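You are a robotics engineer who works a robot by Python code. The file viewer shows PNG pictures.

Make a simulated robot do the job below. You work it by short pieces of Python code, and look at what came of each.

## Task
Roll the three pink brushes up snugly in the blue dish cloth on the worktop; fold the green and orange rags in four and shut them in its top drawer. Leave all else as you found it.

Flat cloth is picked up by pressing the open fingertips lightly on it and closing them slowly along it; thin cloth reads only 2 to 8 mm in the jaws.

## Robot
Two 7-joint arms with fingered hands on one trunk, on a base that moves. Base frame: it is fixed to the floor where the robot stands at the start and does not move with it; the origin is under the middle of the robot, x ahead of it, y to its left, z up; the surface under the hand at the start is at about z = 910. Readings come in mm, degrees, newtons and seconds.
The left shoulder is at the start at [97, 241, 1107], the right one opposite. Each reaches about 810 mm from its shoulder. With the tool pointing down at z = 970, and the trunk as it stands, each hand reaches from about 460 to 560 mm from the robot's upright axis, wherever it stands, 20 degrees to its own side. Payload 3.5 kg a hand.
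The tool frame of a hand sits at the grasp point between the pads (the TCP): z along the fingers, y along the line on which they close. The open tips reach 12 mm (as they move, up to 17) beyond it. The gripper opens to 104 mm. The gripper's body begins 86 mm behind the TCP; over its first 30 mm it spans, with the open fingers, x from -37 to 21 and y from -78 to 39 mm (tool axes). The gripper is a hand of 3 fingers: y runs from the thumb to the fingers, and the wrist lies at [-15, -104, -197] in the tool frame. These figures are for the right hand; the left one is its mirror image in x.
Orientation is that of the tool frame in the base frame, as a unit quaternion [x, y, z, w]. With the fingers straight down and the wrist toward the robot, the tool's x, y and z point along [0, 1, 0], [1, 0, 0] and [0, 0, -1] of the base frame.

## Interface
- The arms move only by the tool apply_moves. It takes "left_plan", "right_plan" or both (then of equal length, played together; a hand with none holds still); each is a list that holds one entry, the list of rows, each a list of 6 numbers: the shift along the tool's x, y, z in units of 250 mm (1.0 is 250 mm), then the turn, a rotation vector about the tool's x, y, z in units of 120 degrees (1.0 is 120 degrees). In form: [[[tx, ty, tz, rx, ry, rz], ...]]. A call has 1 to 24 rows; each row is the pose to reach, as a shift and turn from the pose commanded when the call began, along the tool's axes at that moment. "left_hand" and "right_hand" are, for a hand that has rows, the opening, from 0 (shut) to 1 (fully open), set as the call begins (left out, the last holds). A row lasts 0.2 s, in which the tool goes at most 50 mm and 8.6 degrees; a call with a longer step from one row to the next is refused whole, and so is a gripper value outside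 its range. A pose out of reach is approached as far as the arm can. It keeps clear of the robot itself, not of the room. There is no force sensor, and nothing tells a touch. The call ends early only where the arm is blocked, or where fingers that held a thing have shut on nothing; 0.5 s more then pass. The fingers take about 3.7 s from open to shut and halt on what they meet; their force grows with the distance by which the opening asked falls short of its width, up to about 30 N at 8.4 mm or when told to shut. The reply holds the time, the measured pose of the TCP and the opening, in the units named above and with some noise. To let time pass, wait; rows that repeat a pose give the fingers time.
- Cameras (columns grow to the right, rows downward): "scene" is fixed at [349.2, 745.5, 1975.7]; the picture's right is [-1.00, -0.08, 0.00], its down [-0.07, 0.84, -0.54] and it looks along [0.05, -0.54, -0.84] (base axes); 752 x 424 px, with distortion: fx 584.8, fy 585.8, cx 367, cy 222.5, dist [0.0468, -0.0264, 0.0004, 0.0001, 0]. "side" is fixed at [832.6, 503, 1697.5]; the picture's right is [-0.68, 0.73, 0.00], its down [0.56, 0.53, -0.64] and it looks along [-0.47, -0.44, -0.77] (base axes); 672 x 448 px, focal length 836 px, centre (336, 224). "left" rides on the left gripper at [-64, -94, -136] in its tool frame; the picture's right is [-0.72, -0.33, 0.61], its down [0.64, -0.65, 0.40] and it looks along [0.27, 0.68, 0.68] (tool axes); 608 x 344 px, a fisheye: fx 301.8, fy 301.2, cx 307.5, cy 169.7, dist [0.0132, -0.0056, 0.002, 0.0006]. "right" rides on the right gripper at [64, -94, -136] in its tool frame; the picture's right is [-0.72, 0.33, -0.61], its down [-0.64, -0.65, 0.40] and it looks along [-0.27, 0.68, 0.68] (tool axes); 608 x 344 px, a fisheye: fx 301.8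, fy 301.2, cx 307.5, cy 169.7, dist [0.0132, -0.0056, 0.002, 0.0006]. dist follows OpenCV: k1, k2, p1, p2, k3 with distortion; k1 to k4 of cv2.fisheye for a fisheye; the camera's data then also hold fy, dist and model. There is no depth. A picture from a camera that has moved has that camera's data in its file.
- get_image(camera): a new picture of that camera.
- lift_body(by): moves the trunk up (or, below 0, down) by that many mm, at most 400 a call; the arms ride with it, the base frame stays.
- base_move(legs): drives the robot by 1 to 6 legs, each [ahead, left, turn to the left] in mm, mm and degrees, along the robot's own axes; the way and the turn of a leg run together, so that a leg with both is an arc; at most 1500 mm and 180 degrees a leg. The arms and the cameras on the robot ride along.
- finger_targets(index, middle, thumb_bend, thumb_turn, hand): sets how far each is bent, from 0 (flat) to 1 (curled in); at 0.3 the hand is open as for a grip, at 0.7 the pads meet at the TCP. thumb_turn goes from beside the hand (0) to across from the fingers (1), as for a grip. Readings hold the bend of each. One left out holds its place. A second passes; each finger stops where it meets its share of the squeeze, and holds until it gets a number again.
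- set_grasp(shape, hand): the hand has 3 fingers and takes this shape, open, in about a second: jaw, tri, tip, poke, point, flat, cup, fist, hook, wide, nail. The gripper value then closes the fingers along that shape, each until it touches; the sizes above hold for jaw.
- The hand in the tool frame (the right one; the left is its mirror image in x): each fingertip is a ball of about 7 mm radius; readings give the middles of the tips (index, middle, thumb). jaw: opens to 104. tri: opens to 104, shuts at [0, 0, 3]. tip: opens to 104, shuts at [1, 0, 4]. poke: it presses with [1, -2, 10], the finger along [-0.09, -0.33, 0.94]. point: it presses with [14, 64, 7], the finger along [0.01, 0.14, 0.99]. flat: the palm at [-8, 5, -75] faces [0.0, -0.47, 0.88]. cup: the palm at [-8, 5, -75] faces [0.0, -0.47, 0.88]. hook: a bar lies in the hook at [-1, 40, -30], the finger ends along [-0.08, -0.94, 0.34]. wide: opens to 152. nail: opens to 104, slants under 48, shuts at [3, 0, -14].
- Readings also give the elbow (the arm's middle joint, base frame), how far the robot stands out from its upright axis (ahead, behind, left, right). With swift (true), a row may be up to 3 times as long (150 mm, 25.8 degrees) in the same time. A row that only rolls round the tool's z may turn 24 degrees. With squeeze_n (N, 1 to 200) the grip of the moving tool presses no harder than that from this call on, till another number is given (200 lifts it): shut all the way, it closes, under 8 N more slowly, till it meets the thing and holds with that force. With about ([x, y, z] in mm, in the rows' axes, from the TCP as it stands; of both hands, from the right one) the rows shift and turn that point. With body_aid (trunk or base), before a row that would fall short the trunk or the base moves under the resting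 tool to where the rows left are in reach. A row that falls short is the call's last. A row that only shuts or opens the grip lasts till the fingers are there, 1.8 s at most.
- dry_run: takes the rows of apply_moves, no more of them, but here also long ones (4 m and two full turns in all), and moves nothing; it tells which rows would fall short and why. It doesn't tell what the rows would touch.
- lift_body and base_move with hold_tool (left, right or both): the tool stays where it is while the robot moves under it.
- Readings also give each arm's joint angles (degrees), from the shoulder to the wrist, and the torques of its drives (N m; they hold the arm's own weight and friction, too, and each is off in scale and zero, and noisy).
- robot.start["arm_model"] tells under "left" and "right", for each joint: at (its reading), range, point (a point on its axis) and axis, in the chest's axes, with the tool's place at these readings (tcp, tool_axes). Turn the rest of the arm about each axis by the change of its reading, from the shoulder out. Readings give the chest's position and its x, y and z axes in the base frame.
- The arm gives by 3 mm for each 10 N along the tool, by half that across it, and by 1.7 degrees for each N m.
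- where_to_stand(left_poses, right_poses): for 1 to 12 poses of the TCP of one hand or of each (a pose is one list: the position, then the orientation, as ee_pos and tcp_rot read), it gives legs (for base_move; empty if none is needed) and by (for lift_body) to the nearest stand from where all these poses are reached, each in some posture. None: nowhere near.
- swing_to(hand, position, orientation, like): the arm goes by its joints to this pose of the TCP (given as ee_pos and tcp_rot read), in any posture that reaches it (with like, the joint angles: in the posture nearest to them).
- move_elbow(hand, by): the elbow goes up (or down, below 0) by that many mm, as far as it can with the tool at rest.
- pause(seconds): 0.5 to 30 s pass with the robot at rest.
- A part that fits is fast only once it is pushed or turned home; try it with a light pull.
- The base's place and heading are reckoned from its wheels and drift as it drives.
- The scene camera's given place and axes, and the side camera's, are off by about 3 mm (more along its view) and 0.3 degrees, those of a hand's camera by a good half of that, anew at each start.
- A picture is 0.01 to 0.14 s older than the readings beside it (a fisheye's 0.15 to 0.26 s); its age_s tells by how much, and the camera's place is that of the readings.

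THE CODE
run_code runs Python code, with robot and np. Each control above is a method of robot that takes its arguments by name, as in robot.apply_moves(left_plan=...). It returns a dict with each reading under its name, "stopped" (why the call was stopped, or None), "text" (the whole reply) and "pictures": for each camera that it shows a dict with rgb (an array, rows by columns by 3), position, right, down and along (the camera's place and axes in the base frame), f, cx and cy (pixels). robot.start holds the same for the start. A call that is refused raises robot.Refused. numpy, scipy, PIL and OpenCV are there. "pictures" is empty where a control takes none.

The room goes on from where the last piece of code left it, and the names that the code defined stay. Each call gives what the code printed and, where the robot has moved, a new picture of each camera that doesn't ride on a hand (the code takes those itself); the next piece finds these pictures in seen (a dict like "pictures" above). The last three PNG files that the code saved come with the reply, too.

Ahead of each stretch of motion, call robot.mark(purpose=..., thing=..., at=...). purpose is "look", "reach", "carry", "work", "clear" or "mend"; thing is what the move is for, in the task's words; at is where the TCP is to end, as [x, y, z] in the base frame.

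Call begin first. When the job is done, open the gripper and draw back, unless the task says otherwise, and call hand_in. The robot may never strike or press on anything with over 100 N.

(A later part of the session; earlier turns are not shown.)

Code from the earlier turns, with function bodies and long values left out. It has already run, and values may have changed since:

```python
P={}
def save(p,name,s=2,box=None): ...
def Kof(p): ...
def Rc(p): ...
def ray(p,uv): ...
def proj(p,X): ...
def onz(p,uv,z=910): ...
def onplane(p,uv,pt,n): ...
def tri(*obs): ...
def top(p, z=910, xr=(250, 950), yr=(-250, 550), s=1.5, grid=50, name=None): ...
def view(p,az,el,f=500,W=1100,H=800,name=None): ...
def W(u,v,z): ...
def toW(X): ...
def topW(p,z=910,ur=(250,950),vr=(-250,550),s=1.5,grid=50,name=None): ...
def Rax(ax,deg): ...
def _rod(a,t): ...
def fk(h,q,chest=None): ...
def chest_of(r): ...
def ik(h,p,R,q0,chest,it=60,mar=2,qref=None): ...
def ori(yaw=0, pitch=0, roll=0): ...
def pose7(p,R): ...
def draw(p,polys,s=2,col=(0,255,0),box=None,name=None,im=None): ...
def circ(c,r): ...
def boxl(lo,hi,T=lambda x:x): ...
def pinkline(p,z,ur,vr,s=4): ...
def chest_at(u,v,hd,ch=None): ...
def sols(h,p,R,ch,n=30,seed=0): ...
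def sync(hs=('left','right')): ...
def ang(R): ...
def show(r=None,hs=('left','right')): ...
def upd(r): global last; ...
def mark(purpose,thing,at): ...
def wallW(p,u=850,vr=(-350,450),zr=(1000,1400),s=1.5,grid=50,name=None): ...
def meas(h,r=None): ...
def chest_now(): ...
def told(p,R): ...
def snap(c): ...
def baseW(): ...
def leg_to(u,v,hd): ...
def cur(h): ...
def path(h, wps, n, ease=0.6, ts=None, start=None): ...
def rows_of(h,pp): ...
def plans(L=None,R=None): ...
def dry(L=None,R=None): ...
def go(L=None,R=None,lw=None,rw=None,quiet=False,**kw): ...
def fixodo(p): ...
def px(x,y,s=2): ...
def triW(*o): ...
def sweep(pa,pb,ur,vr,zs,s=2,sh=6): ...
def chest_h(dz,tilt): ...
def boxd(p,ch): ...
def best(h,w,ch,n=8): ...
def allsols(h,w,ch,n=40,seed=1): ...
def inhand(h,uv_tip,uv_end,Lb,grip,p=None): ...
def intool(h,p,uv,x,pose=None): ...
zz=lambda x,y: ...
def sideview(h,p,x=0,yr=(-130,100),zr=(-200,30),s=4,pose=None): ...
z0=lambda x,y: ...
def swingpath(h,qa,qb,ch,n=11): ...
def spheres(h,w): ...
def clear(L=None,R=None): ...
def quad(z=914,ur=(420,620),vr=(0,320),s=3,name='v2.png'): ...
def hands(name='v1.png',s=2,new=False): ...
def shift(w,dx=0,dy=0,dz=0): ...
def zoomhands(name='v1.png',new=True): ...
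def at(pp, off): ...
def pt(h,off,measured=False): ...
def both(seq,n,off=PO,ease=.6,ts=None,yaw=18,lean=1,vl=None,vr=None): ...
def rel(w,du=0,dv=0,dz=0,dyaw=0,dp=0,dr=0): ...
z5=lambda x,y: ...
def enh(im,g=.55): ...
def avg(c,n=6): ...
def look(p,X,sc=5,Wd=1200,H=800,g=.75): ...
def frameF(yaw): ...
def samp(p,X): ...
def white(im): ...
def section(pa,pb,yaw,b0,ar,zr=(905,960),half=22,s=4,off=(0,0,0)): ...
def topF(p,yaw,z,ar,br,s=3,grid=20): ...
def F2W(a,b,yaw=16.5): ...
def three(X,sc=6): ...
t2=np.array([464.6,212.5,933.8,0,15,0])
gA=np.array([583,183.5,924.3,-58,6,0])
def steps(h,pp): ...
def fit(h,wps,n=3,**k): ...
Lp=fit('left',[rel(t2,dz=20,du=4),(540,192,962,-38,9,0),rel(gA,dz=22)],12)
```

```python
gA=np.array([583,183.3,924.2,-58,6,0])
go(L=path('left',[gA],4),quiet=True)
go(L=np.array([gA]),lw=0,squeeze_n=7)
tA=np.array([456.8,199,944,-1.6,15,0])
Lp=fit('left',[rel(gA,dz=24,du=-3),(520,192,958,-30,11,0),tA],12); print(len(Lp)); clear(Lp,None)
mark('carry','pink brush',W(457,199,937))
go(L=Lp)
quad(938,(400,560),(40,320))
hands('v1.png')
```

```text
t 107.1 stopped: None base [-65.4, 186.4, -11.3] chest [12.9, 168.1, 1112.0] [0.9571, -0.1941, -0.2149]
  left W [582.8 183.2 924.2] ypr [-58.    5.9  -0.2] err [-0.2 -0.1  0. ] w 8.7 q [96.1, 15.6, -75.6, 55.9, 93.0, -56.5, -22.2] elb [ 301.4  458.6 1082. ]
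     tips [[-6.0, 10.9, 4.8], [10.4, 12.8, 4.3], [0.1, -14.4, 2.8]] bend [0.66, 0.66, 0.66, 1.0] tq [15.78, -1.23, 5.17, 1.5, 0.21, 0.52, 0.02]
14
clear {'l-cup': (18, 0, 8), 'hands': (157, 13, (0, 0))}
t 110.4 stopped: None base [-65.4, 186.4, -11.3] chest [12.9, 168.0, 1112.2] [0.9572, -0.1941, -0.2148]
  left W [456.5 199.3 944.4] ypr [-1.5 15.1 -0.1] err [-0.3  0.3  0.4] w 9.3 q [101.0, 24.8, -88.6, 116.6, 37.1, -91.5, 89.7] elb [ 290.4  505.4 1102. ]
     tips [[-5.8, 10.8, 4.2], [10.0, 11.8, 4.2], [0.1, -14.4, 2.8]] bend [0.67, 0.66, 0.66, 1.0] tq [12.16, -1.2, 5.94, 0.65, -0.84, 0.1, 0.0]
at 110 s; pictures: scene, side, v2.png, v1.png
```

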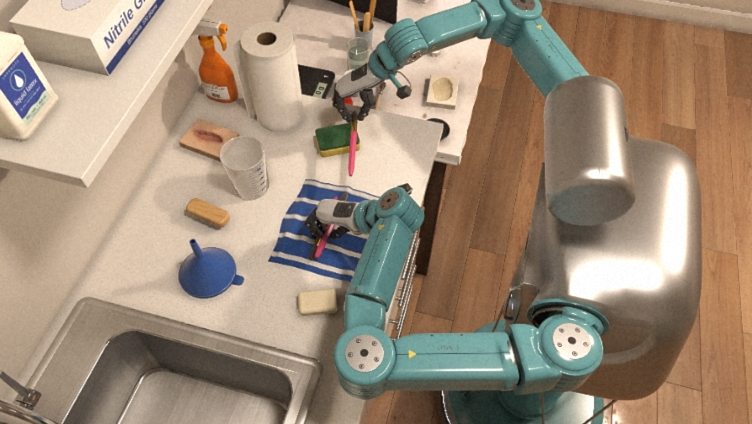

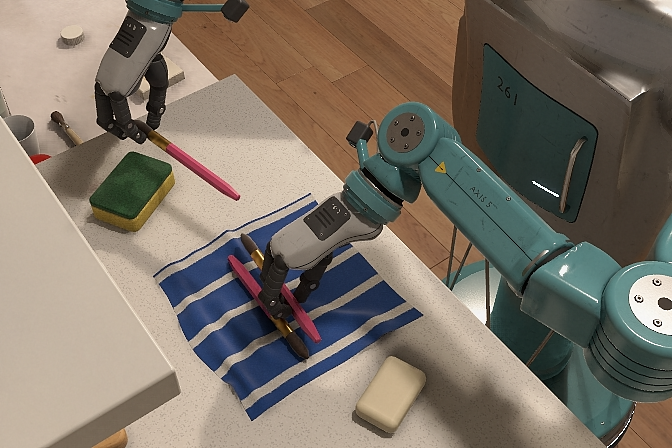

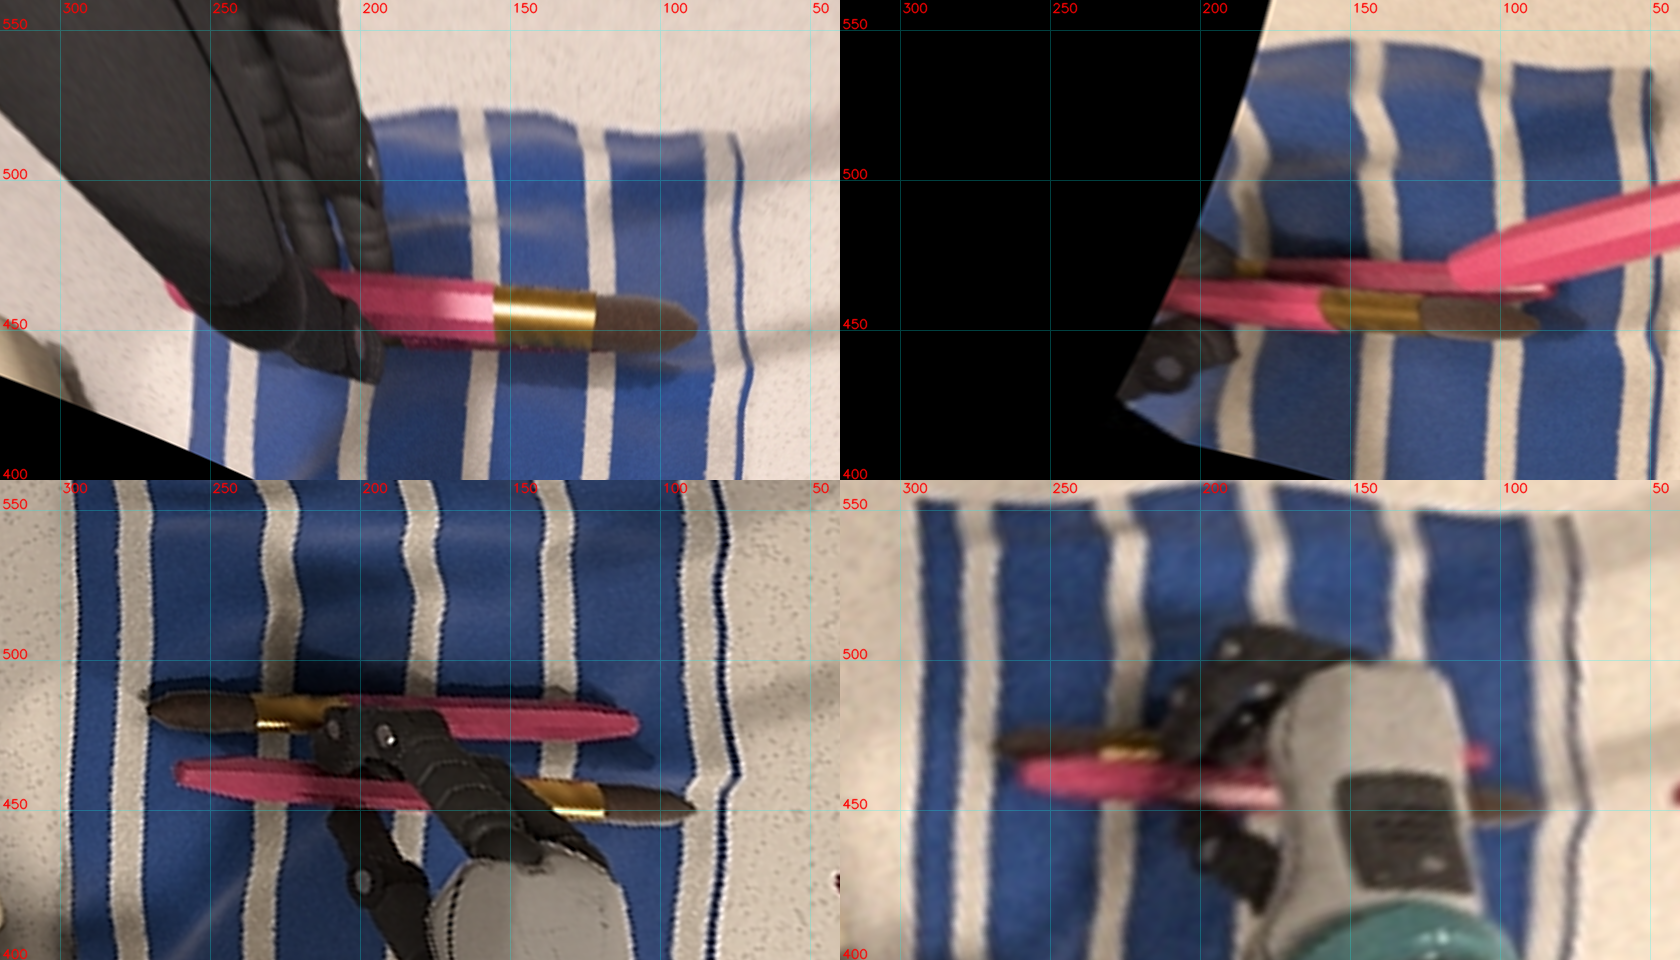

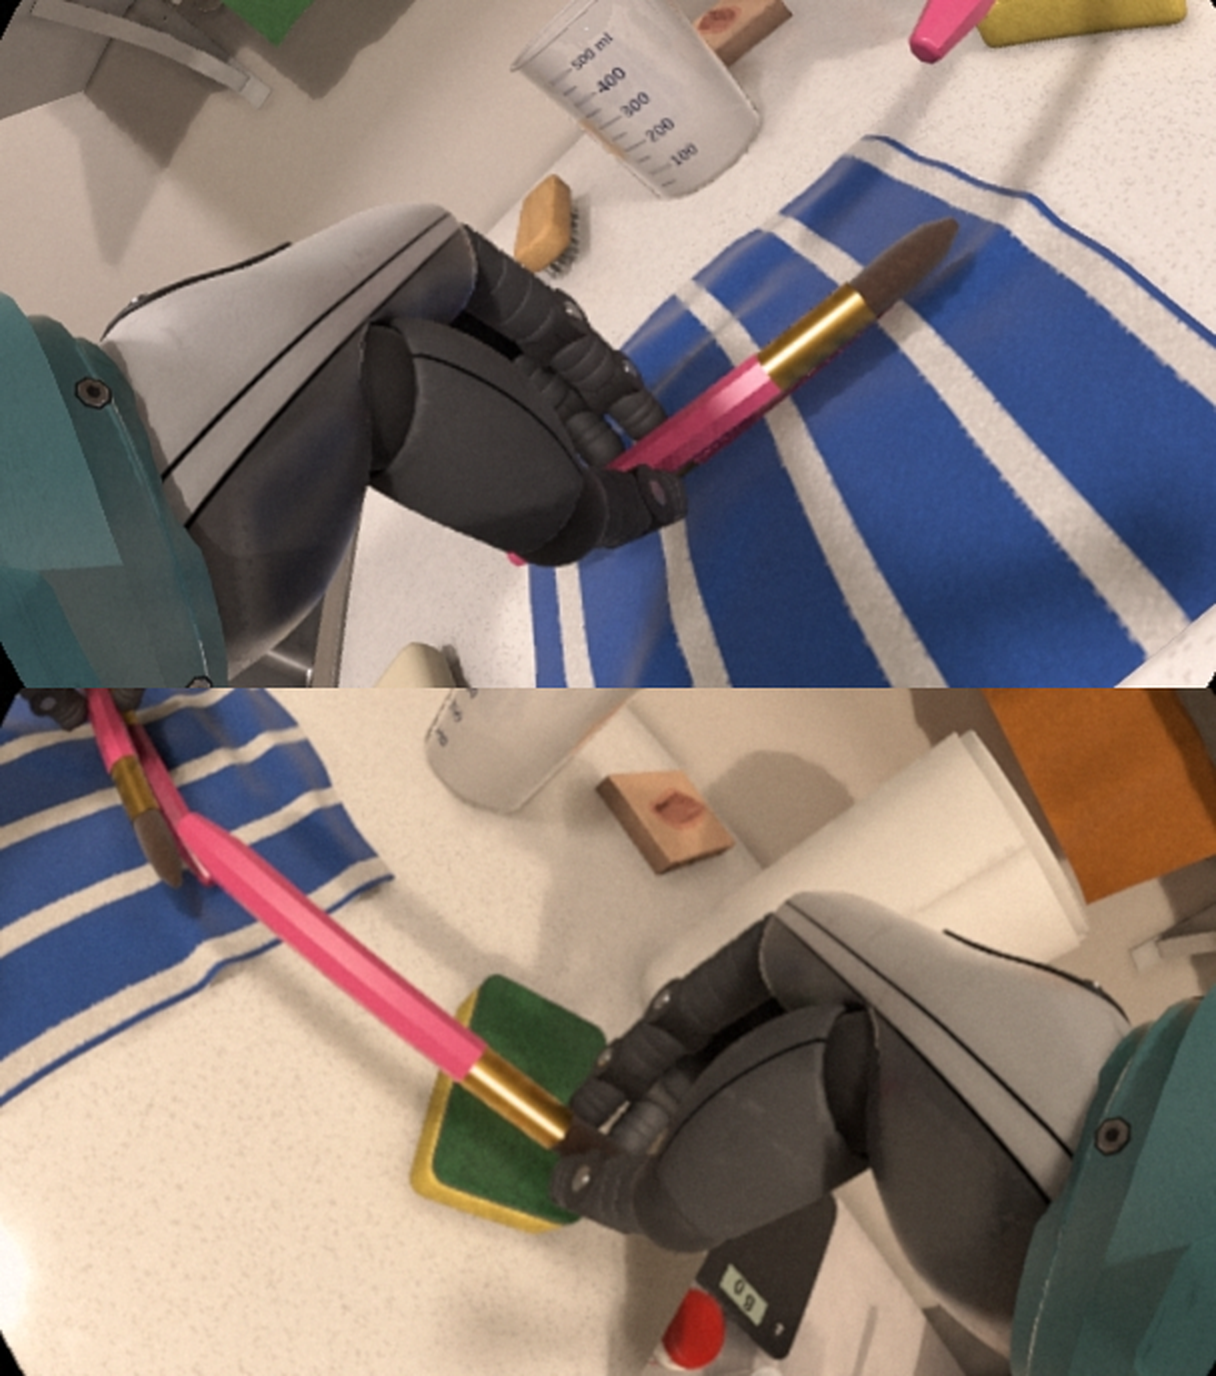

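```python
t2=np.array([457.6,199,936.2,0.3,15,0])
go(L=path('left',[t2],3),quiet=True)
mark('clear','pink brush',W(515,300,1000))
go(L=np.array([t2]),lw=17,quiet=False)
quad(918,(400,600),(40,320))
hands('v1.png')
```

```text
t 112.6 stopped: None base [-65.4, 186.4, -11.3] chest [12.9, 168.1, 1112.2] [0.9572, -0.1941, -0.2148]
  left W [457.9 199.1 936.3] ypr [ 0.3 15.  -0.1] err [0.3 0.1 0.1] w 15.0 q [100.1, 23.9, -89.2, 115.7, 36.0, -92.6, 91.2] elb [ 291.4  500.5 1097. ]
     tips [[-6.7, 16.0, 3.5], [11.6, 16.3, 4.1], [-0.2, -16.6, 3.2]] bend [0.63, 0.63, 0.64, 1.0] tq [12.57, -1.38, 5.99, 0.58, -0.8, -0.02, 0.05]
at 113 s; pictures: scene, side, v2.png, v1.png
```

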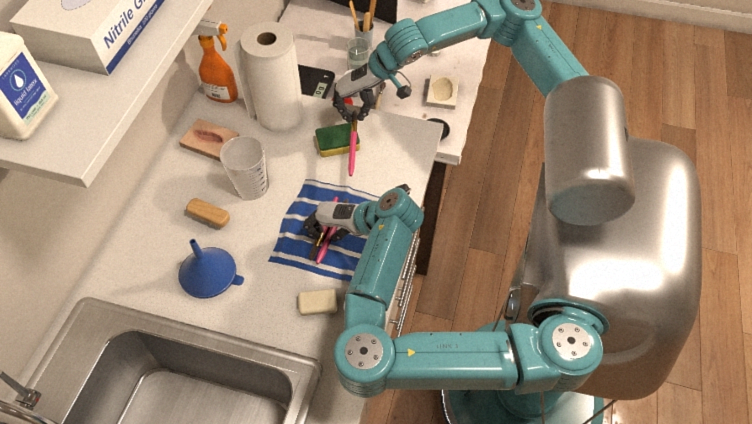

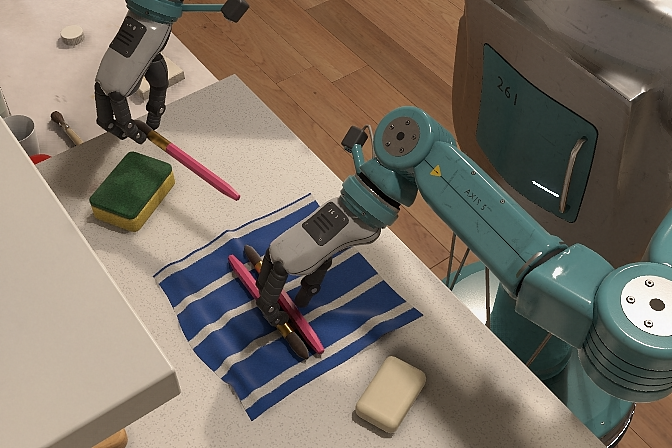

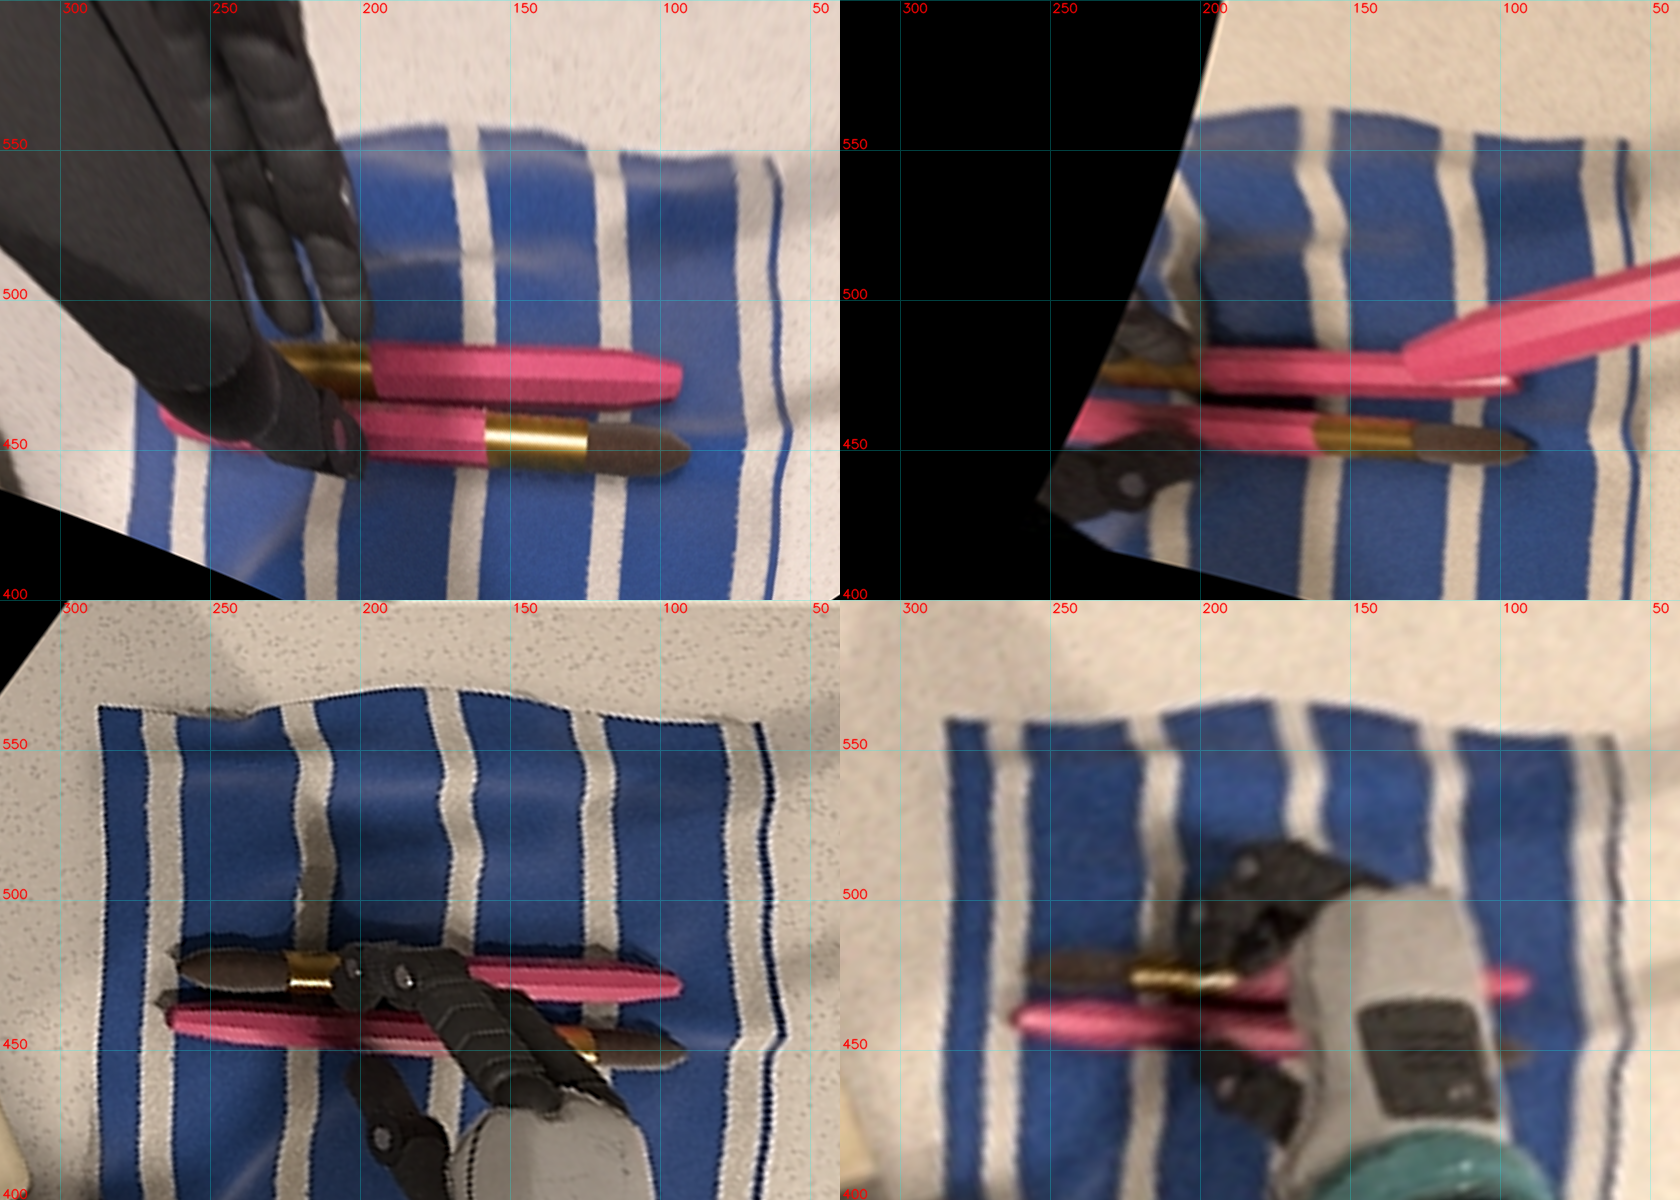

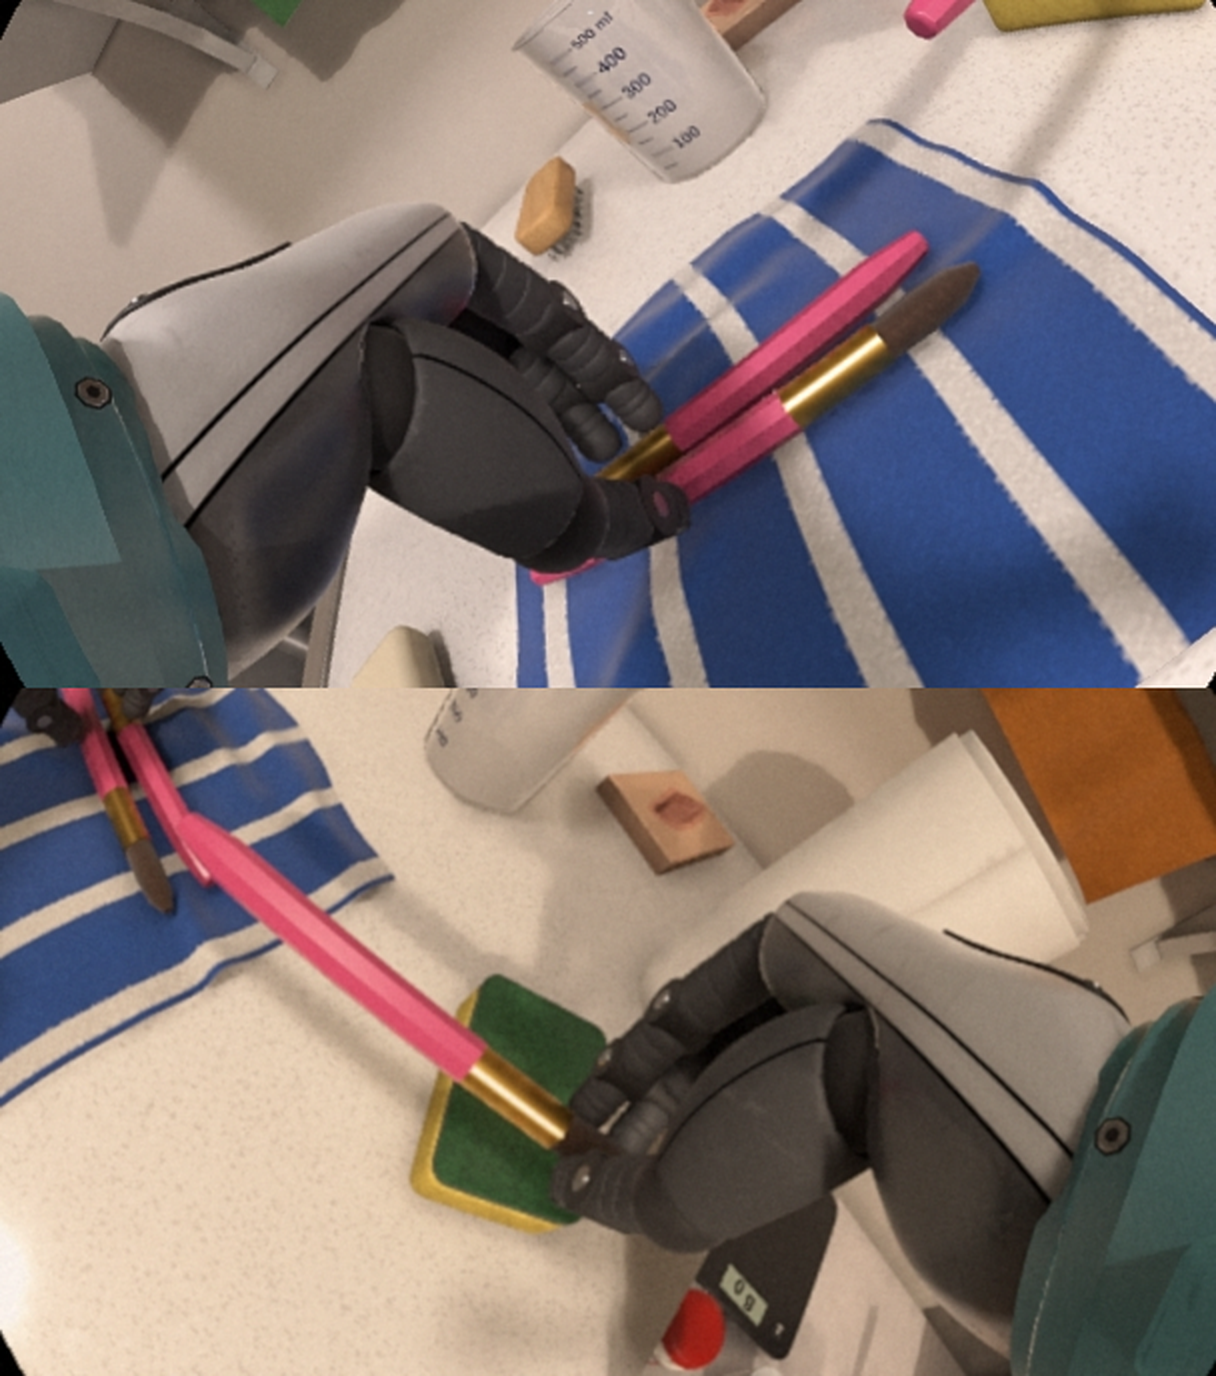

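```python
tC=np.array([463,109.5,947,-2.3,0,1.7])
Lp=path('left',[rel(t2,dz=22,dv=3),(490,255,985,-12,8,0),(535,290,985,-22,0,0)],14,ts=[3,8,14])
Rp=path('right',[(478,-55,999,12,0,0),(468,60,972,3,0,1.2),tC],14,ts=[4,10,14])
print(steps('left',Lp),steps('right',Rp)); clear(Lp,Rp)
mark('carry','pink brush',W(463,109.5,939))
go(L=Lp,R=Rp)
quad(940,(400,560),(40,320))
hands('v1.png')
```

```text
(np.float64(22.166309751072795), np.float64(4.959347078472215)) (np.float64(31.925224397668284), np.float64(2.4930446698729565))
clear {'r-sponge': (36, 6, 11), 'hands': (72, 12, (0, 0))}
t 115.9 stopped: None base [-65.4, 186.4, -11.3] chest [12.7, 168.1, 1112.6] [0.9573, -0.1941, -0.2143]
  left W [534.8 289.9 985.4] ypr [-22.2  -0.    0. ] err [-0.2 -0.1  0.4] w 14.7 q [105.5, 35.6, -80.7, 89.5, 72.2, -70.0, 34.4] elb [ 266.2  557.8 1127. ]
     tips [[-6.7, 16.0, 3.5], [11.6, 16.3, 4.1], [0.1, -15.6, 4.5]] bend [0.63, 0.63, 0.65, 1.0] tq [14.14, -1.52, 6.1, 0.4, -0.4, 0.48, 0.07]
  right W [462.7 109.  947.1] ypr [-2.  -0.1  1.5] err [-0.3 -0.5  0.1] w 8.7 q [109.9, 23.3, -92.2, 103.9, -119.6, 83.0, -95.1] elb [ 282.9 -170.  1145. ]
     tips [[6.4, 9.7, 4.4], [-11.2, 11.0, 3.8], [-0.4, -14.3, 3.1]] bend [0.67, 0.67, 0.65, 1.0] tq [13.59, -0.1, 6.12, 0.04, -0.57, -0.22, 0.07]
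at 116 s; pictures: scene, side, v2.png, v1.png
```

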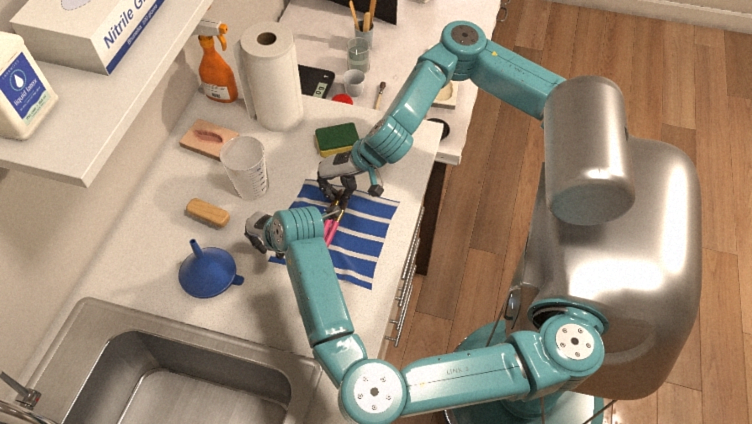

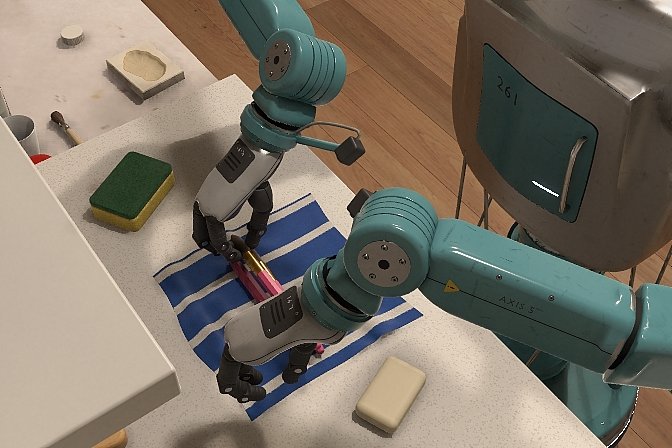

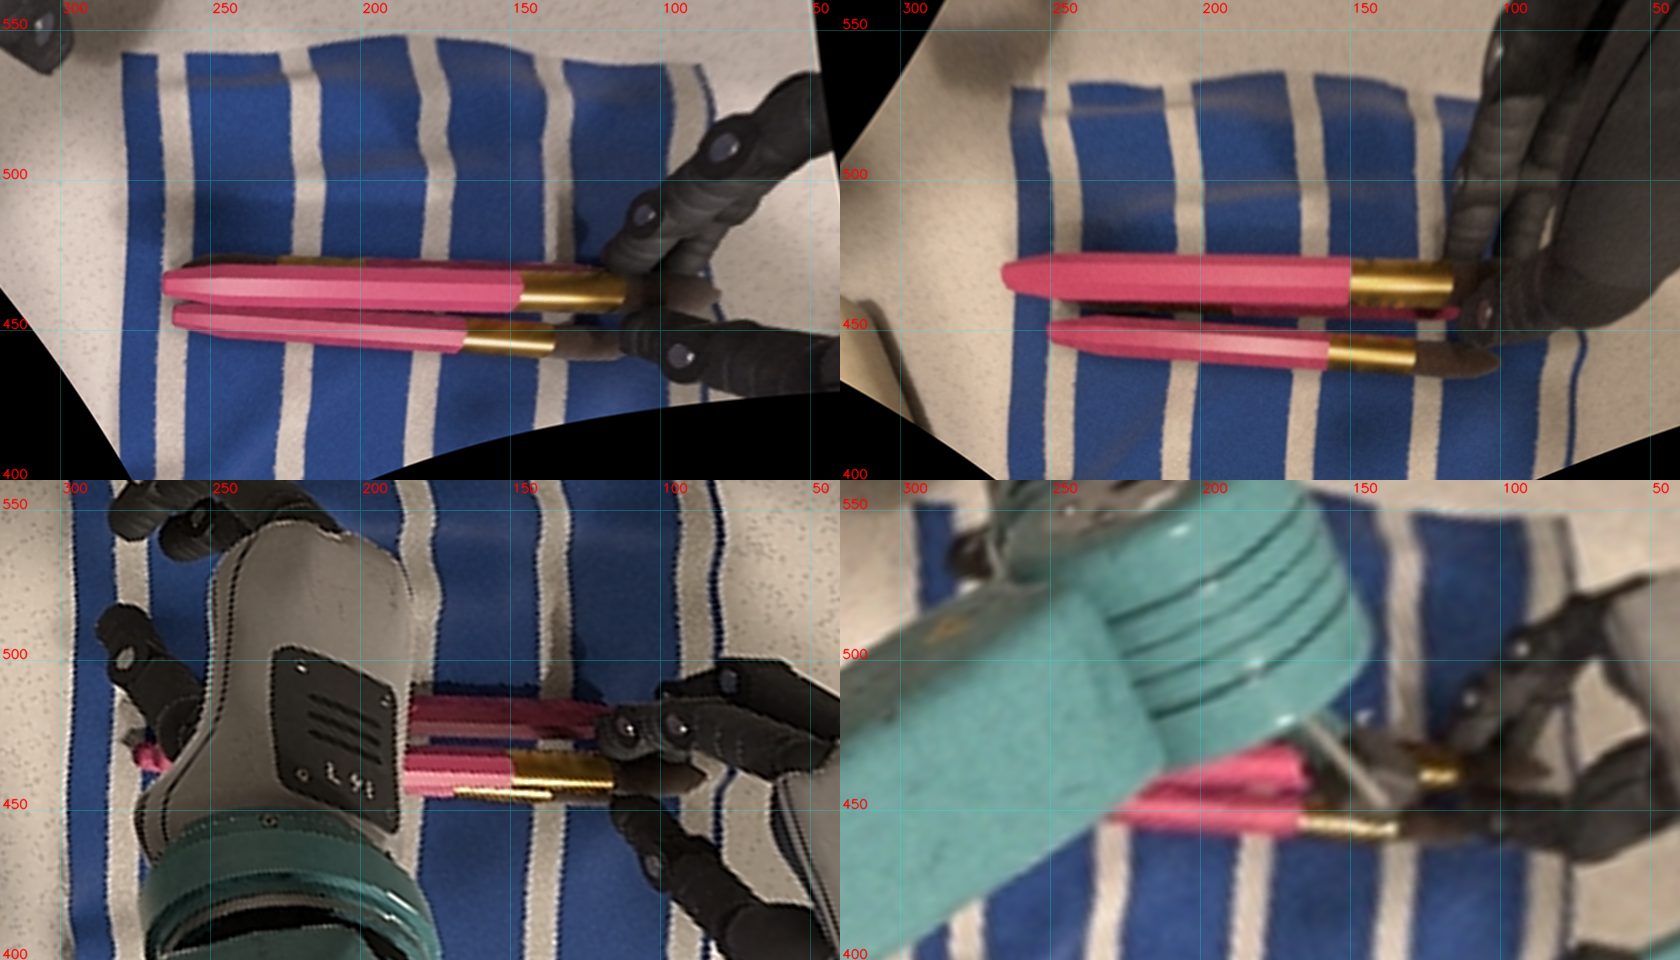

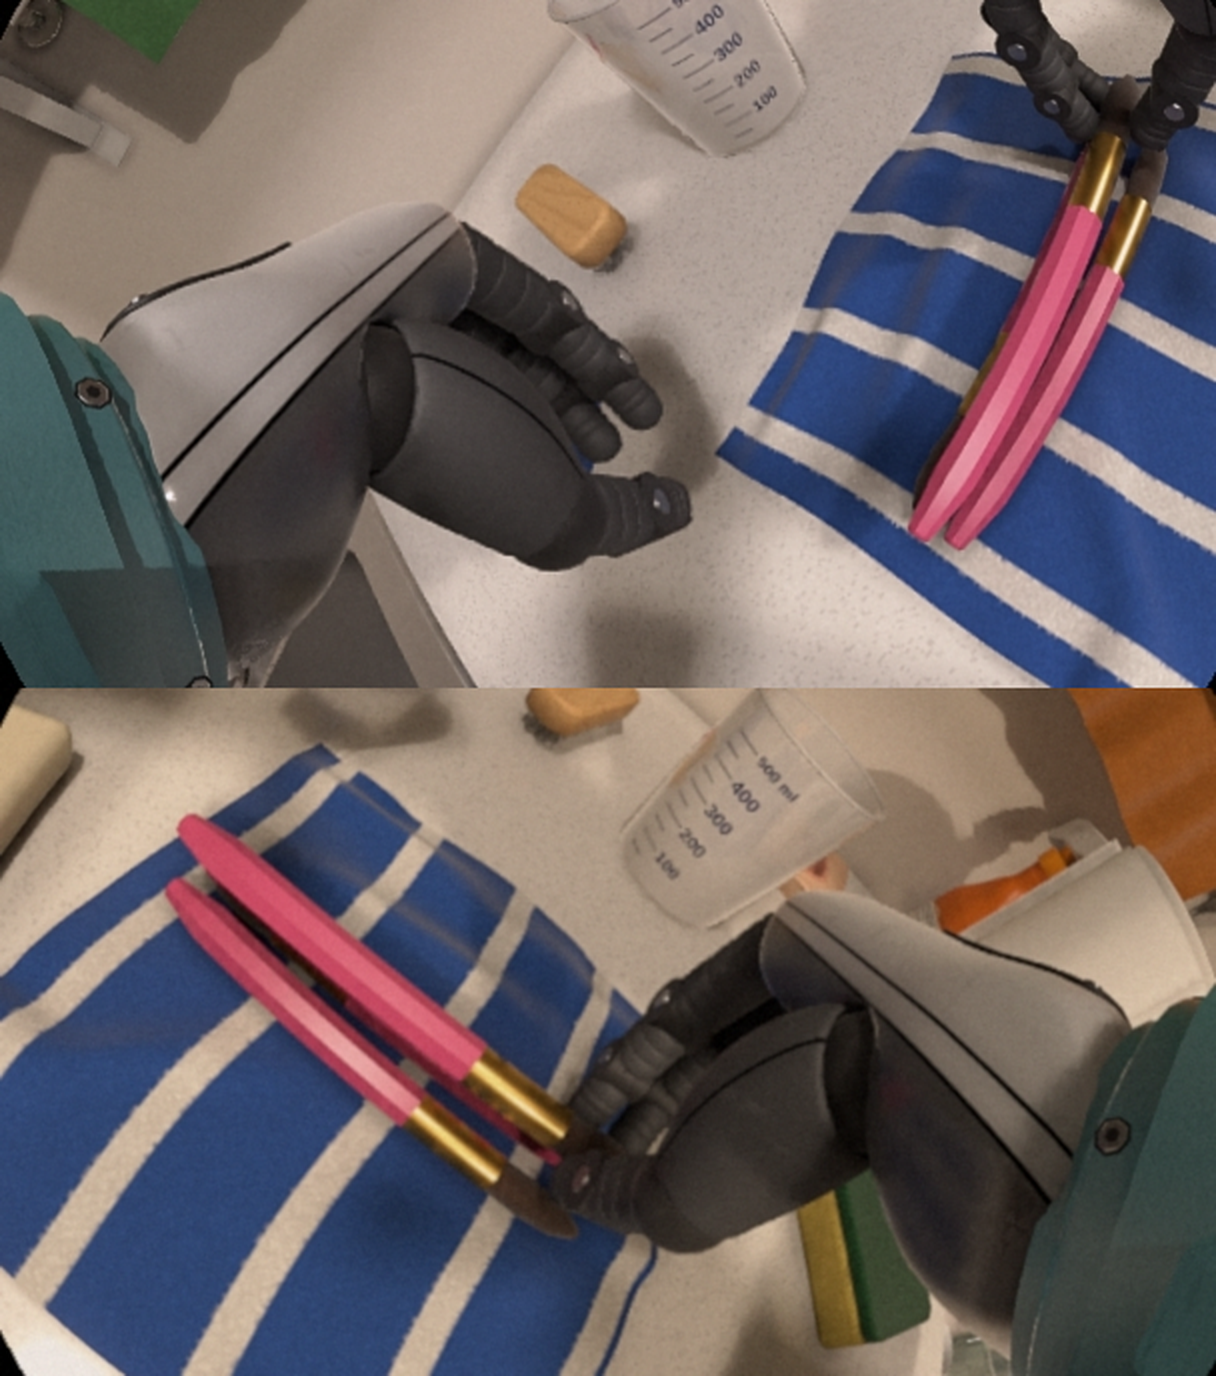

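```python
t3=np.array([462.2,109.5,938.8,-3.8,0,0.2])
go(R=path('right',[t3],3),quiet=True)
mark('clear','pink brush',W(520,113,960))
go(R=np.array([t3]),rw=18)
quad(925,(400,560),(40,320))
hands('v1.png')
```

```text
t 118.3 stopped: None base [-65.4, 186.4, -11.3] chest [12.8, 168.1, 1112.6] [0.9573, -0.1941, -0.2143]
  right W [462.  109.3 938.8] ypr [-3.7 -0.1  0.1] err [-0.2 -0.2  0. ] w 16.8 q [109.6, 21.9, -93.3, 103.2, -120.4, 84.7, -93.4] elb [ 285.5 -162.4 1143. ]
     tips [[6.1, 16.4, 4.5], [-10.8, 15.7, 4.2], [-0.2, -17.2, 3.1]] bend [0.62, 0.63, 0.63, 1.0] tq [13.87, 0.4, 6.24, 0.18, -0.5, -0.08, 0.11]
at 118 s; pictures: scene, side, v2.png, v1.png
```

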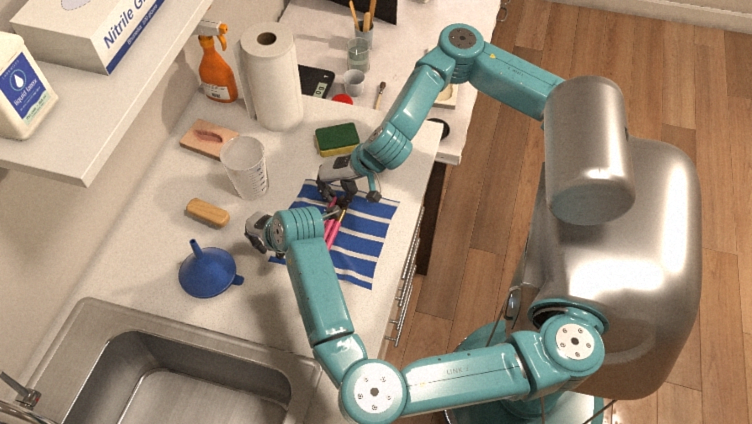

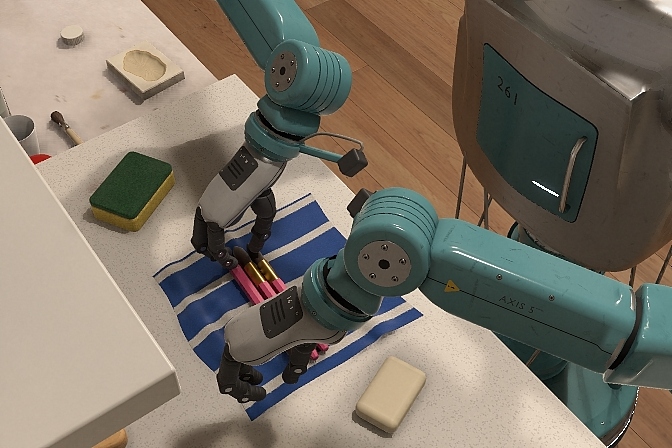

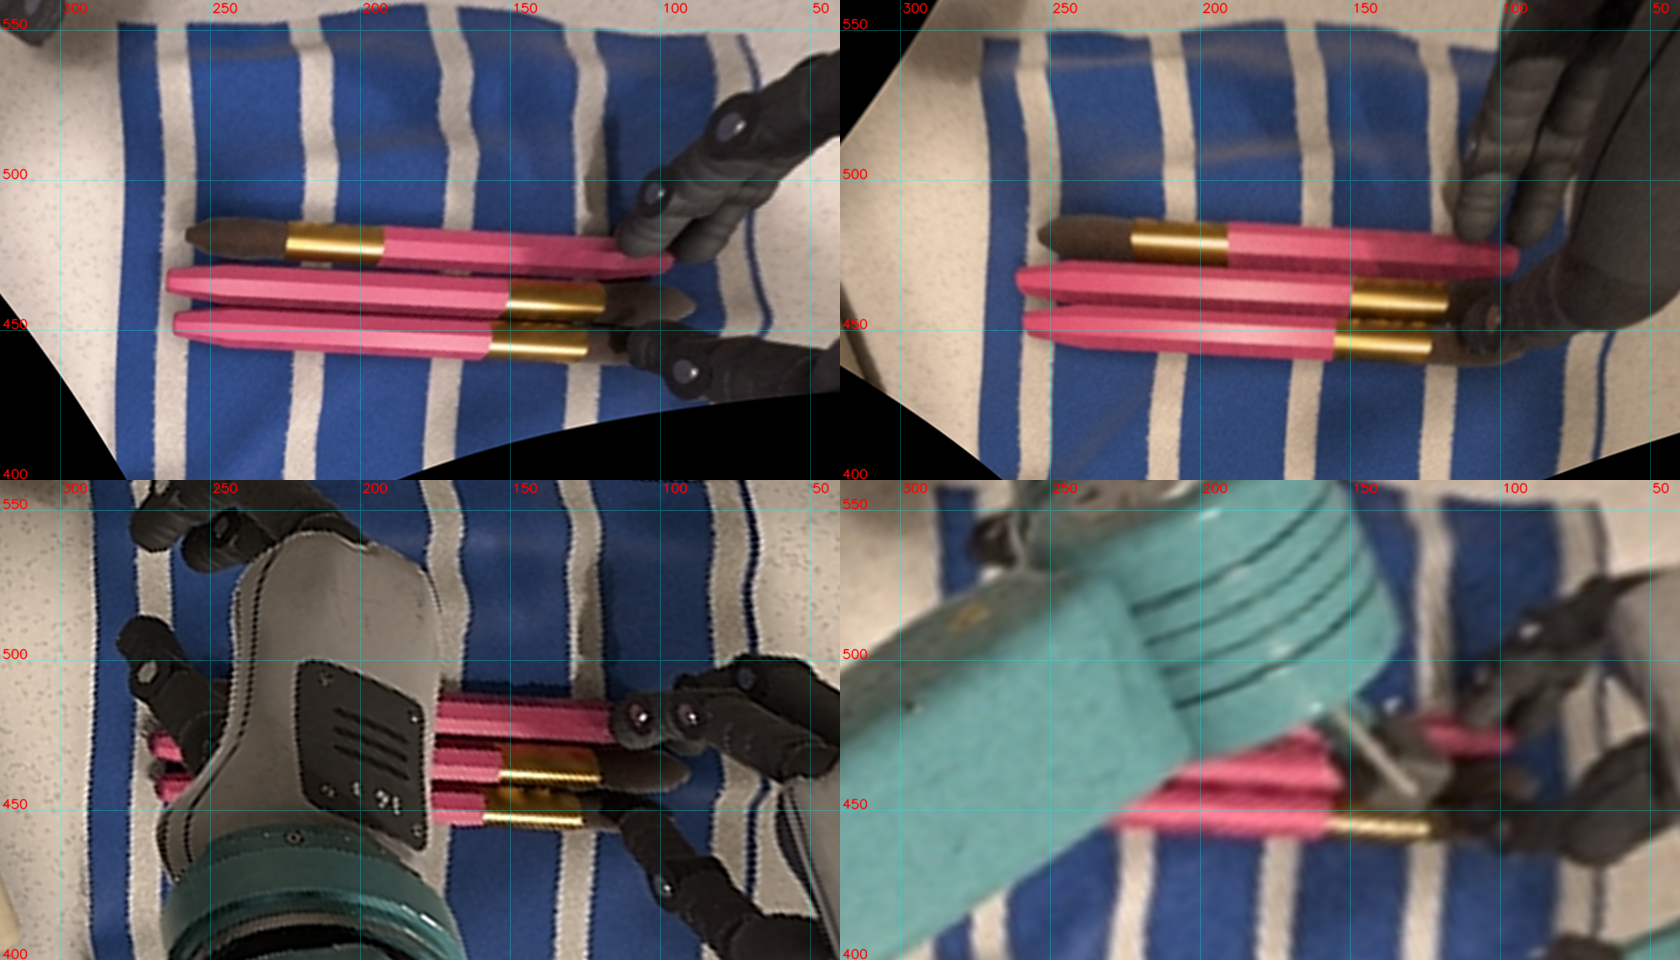

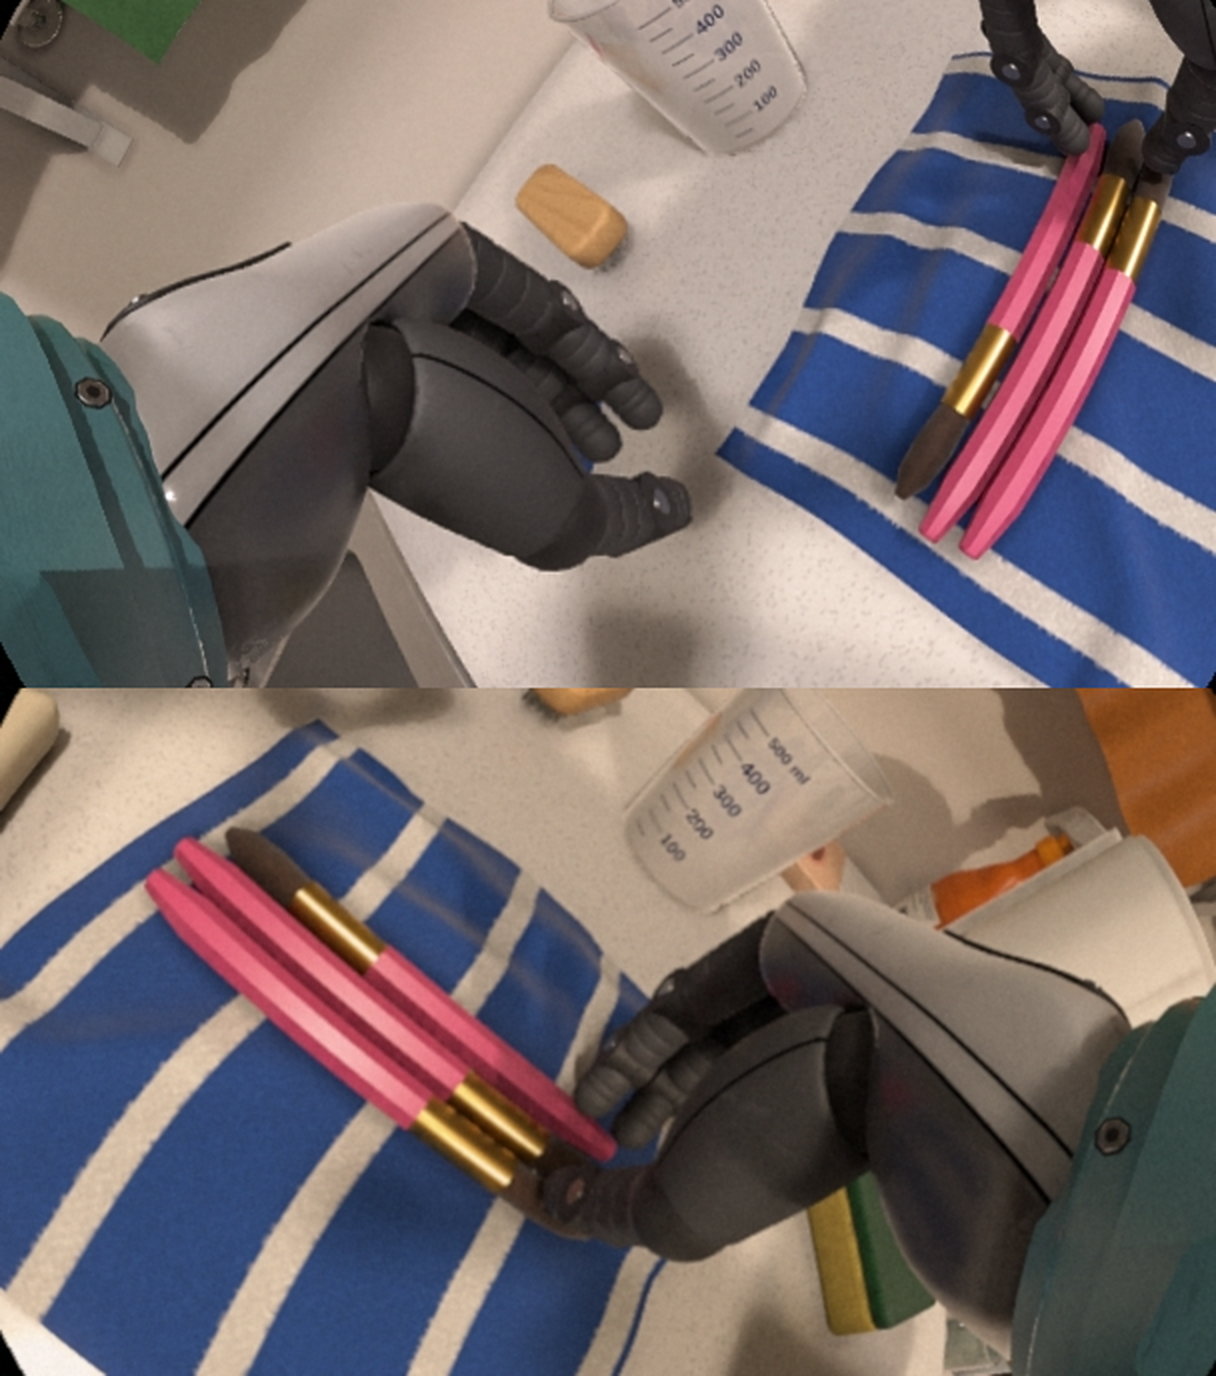

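```python
gL=np.array([544,238,920.2,-18,0,-1]); gR=np.array([541,112,920.2,18,0,1])
Lp=path('left',[(540,262,968,-20,0,-.5),rel(gL,dz=20)],10,ts=[6,10])
Rp=path('right',[rel(t3,dz=16,du=3),(510,110,957,10,0,.7),rel(gR,dz=20)],10,ts=[3,6.5,10])
print(steps('left',Lp),steps('right',Rp)); clear(np.vstack([Lp,[gL]]),np.vstack([Rp,[gR]])); dry(np.vstack([Lp,[gL]]),np.vstack([Rp,[gR]]))
quad(911,(480,600),(40,320))
```

```text
(np.float64(10.174398256775076), np.float64(0.5836085991764882)) (np.float64(20.161571411897725), np.float64(6.303029742317975))
clear {'r-cup': (26, 10, 8), 'hands': (27, 10, (0, 0))}
DRY: every row is in reach
left fingertips at the last pose, as now bent (base frame): [[594.0, 125.0, 916.0], [603.0, 141.0, 916.0], [568.0, 146.0, 916.0]]
right fingertips at the last pose, as now bent (base frame): [[572.0, 23.0, 915.0], [573.0, 6.0, 916.0], [539.0, 13.0, 917.0]]
at 118 s; pictures: scene, side, v2.png
```

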